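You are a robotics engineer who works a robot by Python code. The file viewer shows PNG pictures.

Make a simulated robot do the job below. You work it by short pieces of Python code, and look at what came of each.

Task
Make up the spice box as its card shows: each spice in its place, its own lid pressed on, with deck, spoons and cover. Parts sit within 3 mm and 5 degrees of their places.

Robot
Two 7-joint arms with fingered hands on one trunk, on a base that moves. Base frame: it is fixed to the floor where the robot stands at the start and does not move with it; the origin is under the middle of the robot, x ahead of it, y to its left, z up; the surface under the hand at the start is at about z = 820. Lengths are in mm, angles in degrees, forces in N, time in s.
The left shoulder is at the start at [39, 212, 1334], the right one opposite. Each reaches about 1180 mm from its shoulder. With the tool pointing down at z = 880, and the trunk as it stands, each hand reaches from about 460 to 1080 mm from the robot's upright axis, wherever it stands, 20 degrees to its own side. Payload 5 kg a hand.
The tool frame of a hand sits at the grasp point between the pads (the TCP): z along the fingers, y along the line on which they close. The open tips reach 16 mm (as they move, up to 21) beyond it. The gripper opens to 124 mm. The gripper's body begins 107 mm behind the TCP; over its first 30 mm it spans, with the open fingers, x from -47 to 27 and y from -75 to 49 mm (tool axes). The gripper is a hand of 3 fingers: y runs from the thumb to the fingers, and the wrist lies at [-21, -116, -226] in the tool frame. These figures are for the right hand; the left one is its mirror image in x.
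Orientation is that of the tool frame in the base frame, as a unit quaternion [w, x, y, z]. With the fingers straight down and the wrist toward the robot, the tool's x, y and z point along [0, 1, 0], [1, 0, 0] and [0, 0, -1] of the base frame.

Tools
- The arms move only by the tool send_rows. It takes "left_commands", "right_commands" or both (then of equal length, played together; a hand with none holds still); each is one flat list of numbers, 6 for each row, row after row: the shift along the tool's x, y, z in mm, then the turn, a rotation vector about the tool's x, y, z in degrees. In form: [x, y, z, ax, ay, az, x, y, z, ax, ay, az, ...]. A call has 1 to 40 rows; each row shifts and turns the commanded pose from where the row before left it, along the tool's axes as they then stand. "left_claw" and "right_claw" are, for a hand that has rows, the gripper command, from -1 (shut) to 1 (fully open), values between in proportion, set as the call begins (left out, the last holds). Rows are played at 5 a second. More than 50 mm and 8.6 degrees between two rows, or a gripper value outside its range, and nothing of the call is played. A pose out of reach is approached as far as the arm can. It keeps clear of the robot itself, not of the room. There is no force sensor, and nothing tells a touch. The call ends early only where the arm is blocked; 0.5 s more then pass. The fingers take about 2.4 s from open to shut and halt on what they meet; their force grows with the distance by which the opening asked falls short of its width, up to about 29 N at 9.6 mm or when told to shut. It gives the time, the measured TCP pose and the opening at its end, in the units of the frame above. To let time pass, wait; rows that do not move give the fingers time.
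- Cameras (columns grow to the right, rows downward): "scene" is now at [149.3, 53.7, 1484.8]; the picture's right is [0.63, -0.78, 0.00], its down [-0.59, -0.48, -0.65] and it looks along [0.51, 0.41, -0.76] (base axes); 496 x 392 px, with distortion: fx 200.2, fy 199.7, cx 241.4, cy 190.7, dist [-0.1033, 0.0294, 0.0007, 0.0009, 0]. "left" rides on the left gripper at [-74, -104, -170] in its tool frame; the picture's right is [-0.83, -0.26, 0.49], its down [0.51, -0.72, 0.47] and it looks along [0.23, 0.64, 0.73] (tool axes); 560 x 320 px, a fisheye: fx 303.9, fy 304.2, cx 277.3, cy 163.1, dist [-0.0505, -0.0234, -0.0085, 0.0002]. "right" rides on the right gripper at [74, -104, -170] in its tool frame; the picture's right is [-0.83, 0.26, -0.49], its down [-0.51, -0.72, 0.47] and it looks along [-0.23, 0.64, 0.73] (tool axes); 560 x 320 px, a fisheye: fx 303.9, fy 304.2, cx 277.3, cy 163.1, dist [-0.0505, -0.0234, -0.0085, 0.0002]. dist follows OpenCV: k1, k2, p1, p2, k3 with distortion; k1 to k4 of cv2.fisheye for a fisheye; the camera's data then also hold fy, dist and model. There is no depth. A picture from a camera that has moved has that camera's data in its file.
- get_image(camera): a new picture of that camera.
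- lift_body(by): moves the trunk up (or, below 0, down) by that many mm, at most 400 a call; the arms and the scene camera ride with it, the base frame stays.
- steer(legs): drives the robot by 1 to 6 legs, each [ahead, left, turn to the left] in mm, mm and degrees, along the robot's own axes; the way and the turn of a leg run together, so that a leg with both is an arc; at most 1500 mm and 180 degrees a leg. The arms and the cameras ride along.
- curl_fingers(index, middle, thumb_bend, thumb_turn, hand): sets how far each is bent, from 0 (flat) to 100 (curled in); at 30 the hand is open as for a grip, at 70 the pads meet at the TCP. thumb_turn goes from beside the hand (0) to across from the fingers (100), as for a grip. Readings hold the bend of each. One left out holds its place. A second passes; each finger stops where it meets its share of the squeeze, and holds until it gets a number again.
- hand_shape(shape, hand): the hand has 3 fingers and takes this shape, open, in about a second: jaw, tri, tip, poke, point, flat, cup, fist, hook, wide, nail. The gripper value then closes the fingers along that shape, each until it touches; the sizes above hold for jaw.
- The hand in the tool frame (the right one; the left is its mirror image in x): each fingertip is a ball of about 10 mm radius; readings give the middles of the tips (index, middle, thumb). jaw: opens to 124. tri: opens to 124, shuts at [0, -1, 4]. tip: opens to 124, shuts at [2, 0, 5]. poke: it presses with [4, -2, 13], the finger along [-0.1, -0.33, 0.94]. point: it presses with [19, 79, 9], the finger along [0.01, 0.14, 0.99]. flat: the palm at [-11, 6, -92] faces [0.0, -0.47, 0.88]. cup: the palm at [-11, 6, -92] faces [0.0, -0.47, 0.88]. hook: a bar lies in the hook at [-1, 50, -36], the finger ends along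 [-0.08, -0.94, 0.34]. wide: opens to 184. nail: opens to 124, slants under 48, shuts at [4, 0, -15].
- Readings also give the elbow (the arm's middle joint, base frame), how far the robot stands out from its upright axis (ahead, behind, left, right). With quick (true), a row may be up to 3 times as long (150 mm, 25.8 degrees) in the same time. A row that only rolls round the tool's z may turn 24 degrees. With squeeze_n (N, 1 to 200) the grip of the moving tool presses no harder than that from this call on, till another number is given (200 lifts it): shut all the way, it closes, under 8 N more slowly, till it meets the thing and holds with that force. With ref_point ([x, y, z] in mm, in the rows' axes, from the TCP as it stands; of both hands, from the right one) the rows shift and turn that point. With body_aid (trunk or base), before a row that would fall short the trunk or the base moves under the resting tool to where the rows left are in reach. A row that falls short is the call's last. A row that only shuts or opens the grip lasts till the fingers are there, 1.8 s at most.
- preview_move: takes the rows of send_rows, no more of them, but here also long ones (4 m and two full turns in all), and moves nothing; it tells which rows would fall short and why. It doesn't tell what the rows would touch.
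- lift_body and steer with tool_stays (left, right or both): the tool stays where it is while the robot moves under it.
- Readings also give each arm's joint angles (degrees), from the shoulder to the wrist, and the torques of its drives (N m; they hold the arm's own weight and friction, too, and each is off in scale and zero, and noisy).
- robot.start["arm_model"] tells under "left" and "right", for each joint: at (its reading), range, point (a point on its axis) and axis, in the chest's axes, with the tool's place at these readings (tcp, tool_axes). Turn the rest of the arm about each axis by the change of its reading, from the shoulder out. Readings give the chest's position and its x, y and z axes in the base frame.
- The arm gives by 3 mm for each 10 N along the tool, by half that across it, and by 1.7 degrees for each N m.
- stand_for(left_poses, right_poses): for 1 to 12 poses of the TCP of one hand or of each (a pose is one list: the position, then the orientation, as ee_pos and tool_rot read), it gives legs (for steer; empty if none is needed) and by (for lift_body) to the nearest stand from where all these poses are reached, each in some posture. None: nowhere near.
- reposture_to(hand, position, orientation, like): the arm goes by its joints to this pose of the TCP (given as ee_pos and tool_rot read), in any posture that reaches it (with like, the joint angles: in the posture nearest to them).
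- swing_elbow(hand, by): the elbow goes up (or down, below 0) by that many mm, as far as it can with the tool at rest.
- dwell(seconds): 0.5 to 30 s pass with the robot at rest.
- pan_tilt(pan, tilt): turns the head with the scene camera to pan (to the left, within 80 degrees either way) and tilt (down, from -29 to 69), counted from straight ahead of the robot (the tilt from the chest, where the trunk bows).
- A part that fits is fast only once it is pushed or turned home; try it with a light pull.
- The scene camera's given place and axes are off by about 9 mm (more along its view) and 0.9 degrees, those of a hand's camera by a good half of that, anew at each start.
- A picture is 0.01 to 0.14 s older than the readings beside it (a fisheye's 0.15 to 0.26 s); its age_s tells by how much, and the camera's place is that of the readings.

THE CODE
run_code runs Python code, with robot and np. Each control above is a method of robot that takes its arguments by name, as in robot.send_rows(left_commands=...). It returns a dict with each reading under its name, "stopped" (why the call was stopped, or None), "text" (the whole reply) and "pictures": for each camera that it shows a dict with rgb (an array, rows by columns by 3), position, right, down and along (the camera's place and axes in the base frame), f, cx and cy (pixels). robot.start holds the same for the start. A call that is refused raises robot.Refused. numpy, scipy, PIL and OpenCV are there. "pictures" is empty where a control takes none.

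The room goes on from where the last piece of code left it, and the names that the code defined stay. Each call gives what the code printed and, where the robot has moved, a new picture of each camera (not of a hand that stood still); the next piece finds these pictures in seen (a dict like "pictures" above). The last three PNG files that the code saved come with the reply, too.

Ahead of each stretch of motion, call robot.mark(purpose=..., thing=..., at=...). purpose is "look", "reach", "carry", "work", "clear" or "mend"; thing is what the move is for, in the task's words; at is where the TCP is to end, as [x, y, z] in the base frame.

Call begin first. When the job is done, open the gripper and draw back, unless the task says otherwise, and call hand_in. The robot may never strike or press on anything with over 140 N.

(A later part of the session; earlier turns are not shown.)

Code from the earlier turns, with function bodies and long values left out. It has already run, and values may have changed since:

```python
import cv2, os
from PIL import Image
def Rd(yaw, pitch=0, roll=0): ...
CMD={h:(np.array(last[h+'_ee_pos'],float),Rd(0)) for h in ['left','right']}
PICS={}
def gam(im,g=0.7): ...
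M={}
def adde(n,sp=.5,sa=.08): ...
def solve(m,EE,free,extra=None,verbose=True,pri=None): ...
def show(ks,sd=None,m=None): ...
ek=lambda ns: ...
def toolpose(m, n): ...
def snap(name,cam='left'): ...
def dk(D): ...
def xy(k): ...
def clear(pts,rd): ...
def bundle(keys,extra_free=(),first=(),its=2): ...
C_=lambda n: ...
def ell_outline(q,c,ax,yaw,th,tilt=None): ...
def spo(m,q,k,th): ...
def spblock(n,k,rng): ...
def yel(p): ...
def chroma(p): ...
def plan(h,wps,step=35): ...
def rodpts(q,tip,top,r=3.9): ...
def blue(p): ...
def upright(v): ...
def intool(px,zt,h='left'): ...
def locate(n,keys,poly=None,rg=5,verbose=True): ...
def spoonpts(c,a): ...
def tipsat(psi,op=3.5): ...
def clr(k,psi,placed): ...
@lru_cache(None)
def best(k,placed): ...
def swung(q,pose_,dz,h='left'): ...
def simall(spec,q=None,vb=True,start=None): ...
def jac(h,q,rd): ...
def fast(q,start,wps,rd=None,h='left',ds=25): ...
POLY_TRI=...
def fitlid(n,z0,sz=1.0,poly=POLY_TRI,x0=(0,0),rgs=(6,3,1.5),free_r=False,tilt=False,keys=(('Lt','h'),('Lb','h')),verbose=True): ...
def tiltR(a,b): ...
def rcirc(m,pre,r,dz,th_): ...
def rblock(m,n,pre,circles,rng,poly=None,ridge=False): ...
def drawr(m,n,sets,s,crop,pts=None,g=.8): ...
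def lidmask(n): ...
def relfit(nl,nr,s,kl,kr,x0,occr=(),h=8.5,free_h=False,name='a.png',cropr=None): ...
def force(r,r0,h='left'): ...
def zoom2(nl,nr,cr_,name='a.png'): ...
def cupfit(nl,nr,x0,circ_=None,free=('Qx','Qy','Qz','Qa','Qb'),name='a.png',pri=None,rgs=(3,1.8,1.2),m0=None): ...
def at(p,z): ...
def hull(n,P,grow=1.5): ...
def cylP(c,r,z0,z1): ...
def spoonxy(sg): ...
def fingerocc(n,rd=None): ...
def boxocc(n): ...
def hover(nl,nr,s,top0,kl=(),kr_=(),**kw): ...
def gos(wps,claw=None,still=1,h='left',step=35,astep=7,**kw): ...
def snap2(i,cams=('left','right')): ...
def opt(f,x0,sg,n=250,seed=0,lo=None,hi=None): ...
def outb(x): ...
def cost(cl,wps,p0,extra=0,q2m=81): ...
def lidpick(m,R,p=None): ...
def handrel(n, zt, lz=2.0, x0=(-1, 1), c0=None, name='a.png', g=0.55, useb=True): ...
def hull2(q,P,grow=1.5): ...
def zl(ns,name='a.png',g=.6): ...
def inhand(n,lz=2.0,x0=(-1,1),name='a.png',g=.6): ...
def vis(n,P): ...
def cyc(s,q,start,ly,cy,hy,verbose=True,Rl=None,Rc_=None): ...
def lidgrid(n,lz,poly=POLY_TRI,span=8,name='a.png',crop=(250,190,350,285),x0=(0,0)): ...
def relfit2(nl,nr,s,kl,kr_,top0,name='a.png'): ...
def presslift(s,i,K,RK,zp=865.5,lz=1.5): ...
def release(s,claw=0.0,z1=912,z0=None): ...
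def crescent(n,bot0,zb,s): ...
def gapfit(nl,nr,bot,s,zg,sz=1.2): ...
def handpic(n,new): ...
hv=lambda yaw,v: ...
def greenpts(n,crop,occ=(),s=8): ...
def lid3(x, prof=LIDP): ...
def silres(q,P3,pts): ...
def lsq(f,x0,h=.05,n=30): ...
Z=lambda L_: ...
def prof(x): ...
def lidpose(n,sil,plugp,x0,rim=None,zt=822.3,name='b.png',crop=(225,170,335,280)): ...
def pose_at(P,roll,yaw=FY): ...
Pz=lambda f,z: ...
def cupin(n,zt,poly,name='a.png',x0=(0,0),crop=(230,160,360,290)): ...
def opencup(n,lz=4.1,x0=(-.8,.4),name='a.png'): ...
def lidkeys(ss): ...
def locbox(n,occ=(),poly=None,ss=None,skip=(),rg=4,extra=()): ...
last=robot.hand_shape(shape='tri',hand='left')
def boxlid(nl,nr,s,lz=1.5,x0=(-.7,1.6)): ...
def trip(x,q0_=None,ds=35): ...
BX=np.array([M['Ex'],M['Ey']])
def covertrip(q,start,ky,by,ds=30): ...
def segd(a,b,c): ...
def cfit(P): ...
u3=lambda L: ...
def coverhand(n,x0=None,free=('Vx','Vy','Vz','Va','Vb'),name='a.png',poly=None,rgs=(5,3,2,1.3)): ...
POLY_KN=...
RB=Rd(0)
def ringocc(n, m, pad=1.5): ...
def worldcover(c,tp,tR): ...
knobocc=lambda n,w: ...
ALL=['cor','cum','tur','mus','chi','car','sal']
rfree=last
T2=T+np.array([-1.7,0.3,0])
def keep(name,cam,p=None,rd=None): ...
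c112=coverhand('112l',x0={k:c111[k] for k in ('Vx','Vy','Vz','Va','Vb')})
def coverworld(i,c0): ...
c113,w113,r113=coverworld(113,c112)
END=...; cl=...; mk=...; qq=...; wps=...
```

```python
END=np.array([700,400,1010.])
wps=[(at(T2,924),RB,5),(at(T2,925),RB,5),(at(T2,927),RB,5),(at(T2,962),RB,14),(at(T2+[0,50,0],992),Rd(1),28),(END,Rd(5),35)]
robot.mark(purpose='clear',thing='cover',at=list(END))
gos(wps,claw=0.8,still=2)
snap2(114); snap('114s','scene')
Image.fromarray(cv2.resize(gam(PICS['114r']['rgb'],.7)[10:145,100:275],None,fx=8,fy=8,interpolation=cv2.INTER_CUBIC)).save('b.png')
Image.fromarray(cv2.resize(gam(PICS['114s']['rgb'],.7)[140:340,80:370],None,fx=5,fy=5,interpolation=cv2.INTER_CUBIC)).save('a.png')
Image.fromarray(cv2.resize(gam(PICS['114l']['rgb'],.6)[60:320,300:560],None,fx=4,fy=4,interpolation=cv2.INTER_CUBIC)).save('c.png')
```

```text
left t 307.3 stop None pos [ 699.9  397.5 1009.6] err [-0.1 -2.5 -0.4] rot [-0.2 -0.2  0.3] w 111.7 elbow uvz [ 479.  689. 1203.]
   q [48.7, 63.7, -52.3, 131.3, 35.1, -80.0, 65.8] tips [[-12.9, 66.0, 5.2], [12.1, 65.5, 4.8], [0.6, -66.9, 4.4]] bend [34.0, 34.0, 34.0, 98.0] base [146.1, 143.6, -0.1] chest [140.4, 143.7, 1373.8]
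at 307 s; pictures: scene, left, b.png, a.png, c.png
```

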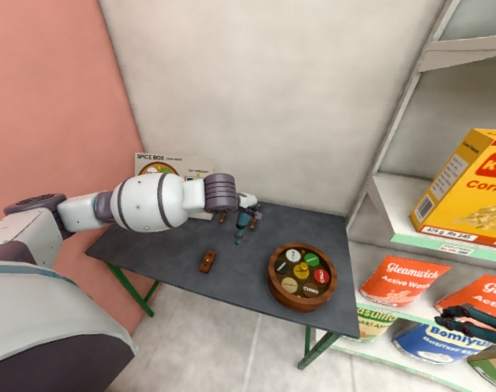

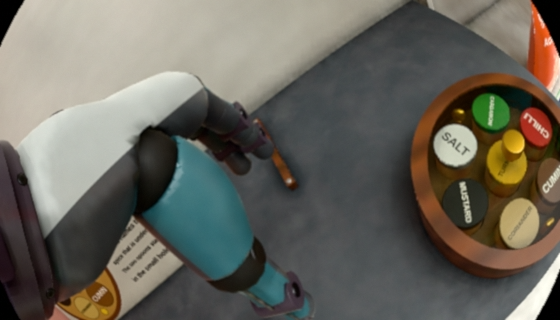

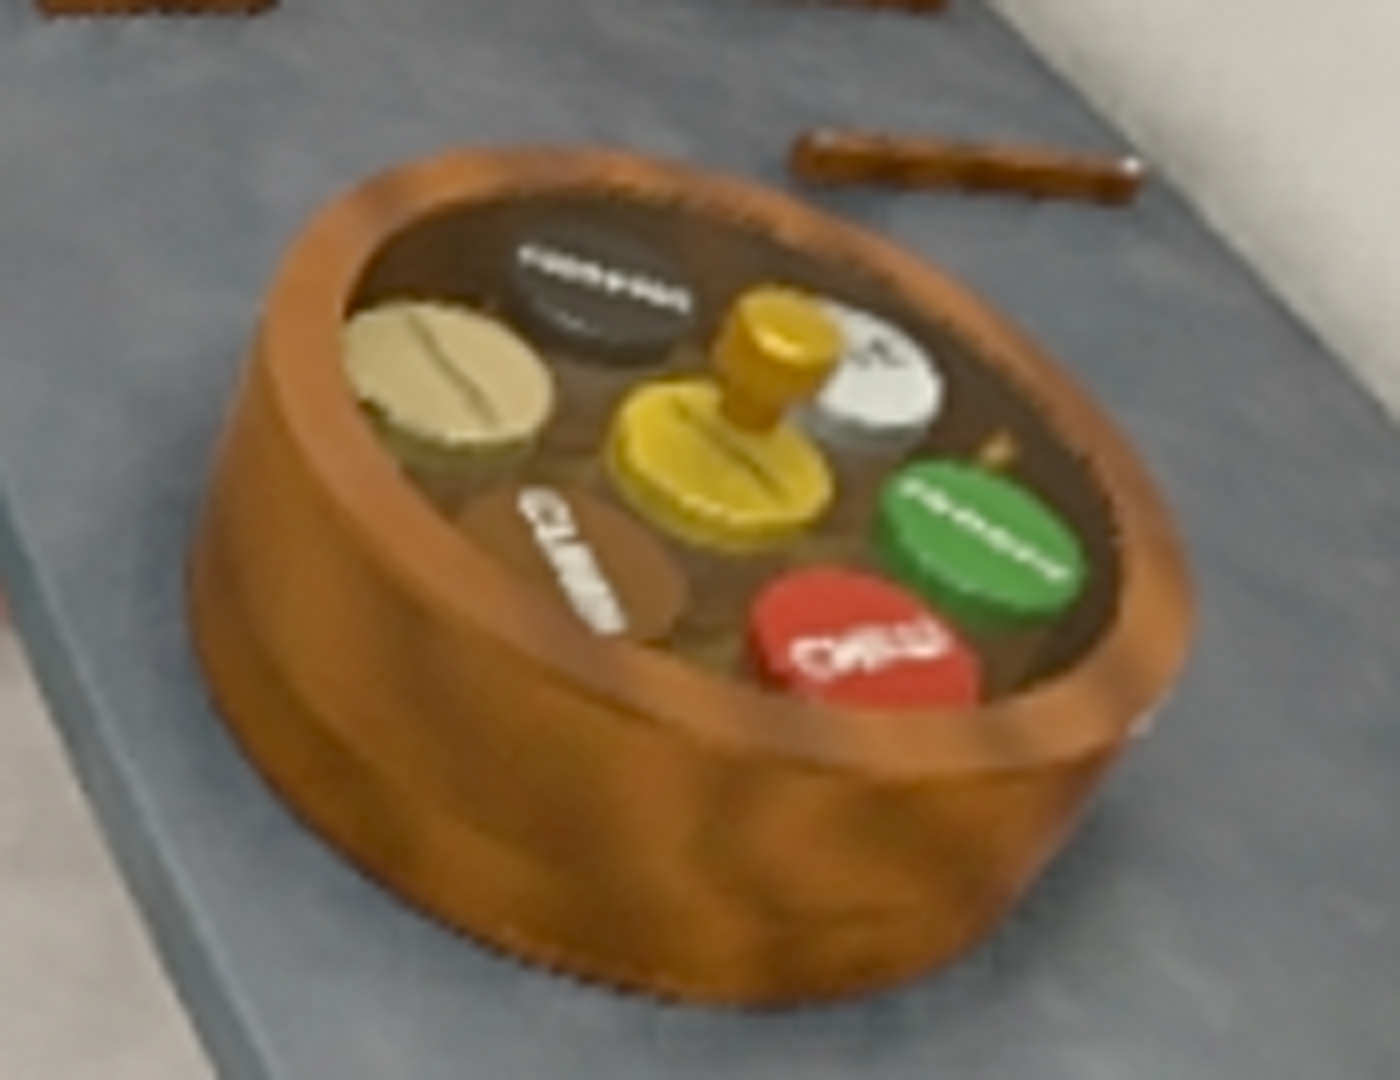

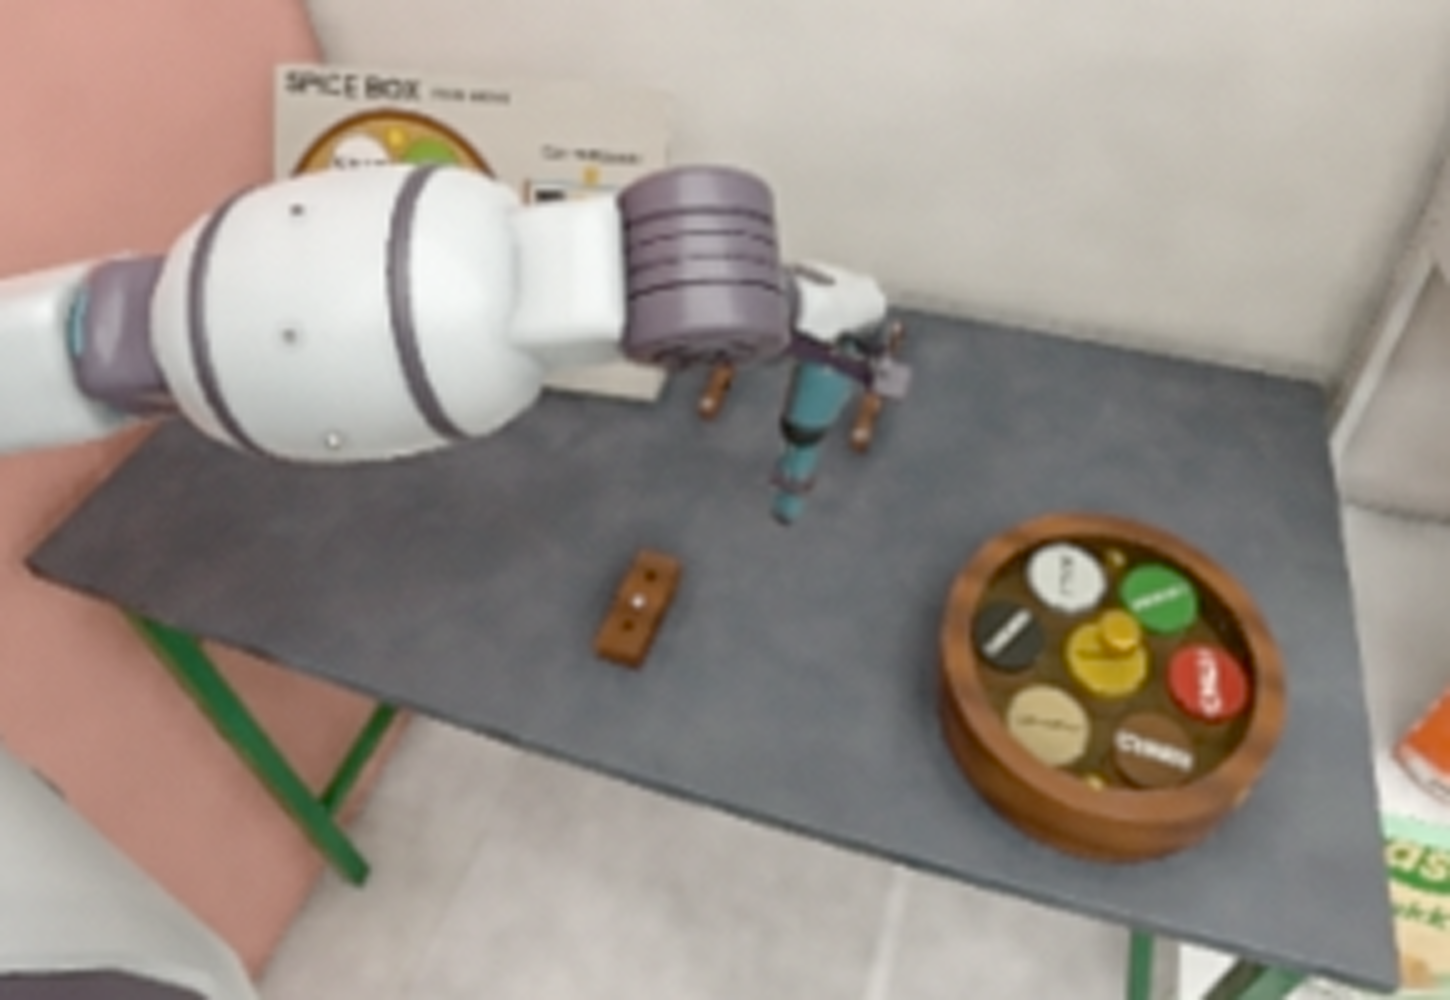

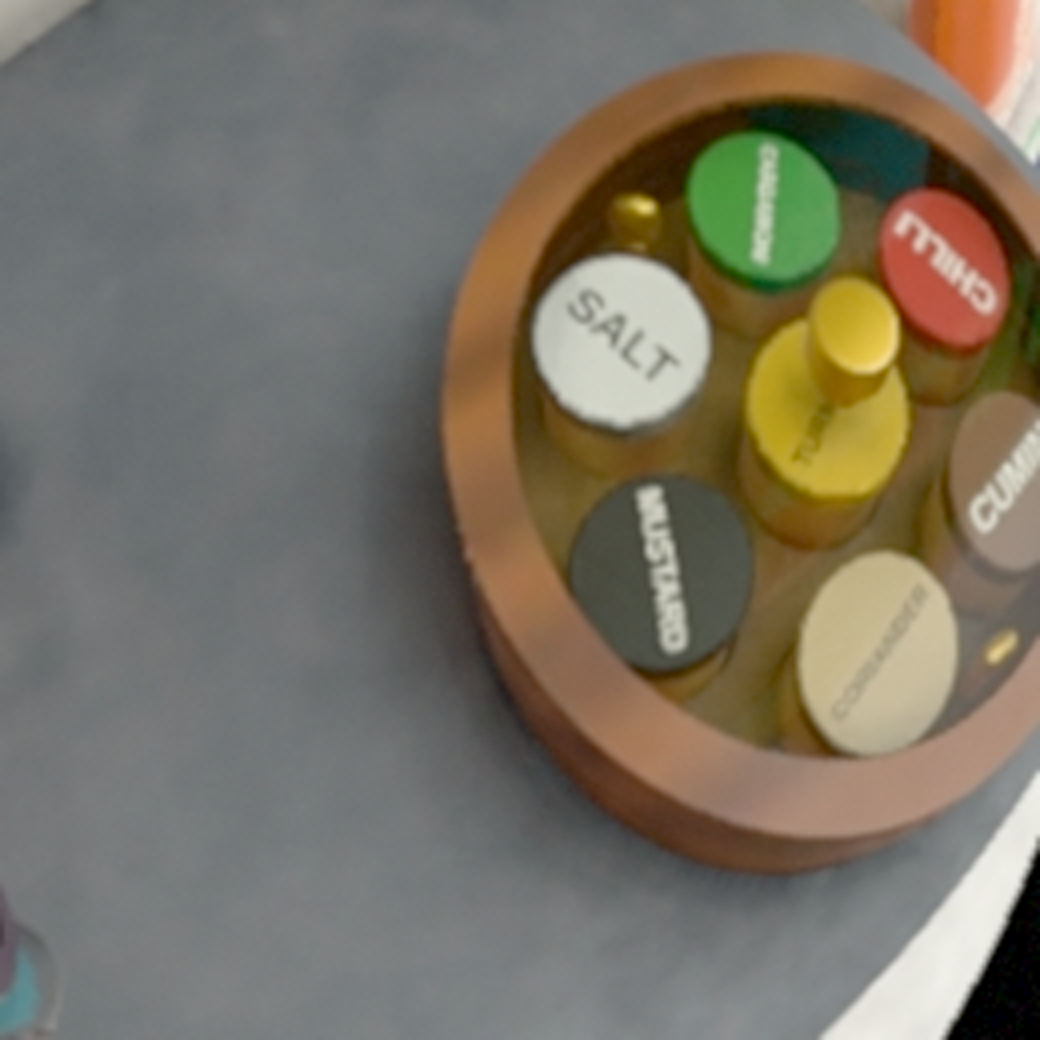

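```python
m3=dict(r113)
for n in ('114l','114r'):
    adde(n,1.2,.15); w=dict(r113)
    locbox(n,ringocc(n,w)+knobocc(n,w),POLY_TRI if n[-1]=='l' else None,ss=ALL)
    for k in ek([n]): m3[k]=M[k]
    PICS[n]['occ']=[]
for rg in (2.5,1.3):
    B=[rblock(m3,n,'V',[('Vro','Vh','far'),('Vri','Vh','all')],rg) for n in ('114l','114r')]
    sd=solve(m3,{},['Vx','Vy','Vz','Va','Vb'],[b[0] for b in B],verbose=False)
show(['Vx','Vy','Vz','Va','Vb'],sd,m3); print([(len(b[1]),np.std(b[0](m3)).round(2)) for b in B],'box centre',BX,'shoulder z 851-853')
```

```text
{'114l': (167, 0.54)}
{'114r': (57, 0.35)}
Vx=701.00±0.11  Vy=171.72±0.08  Vz=852.40±0.13  Va=0.44±0.08  Vb=-0.03±0.07
[(212, np.float64(0.41)), (206, np.float64(0.48))] box centre [700.9 173.6] shoulder z 851-853
at 307 s; pictures: none, as the robot has not moved
```

Request:
hand_in()

```text
Handed in.
```

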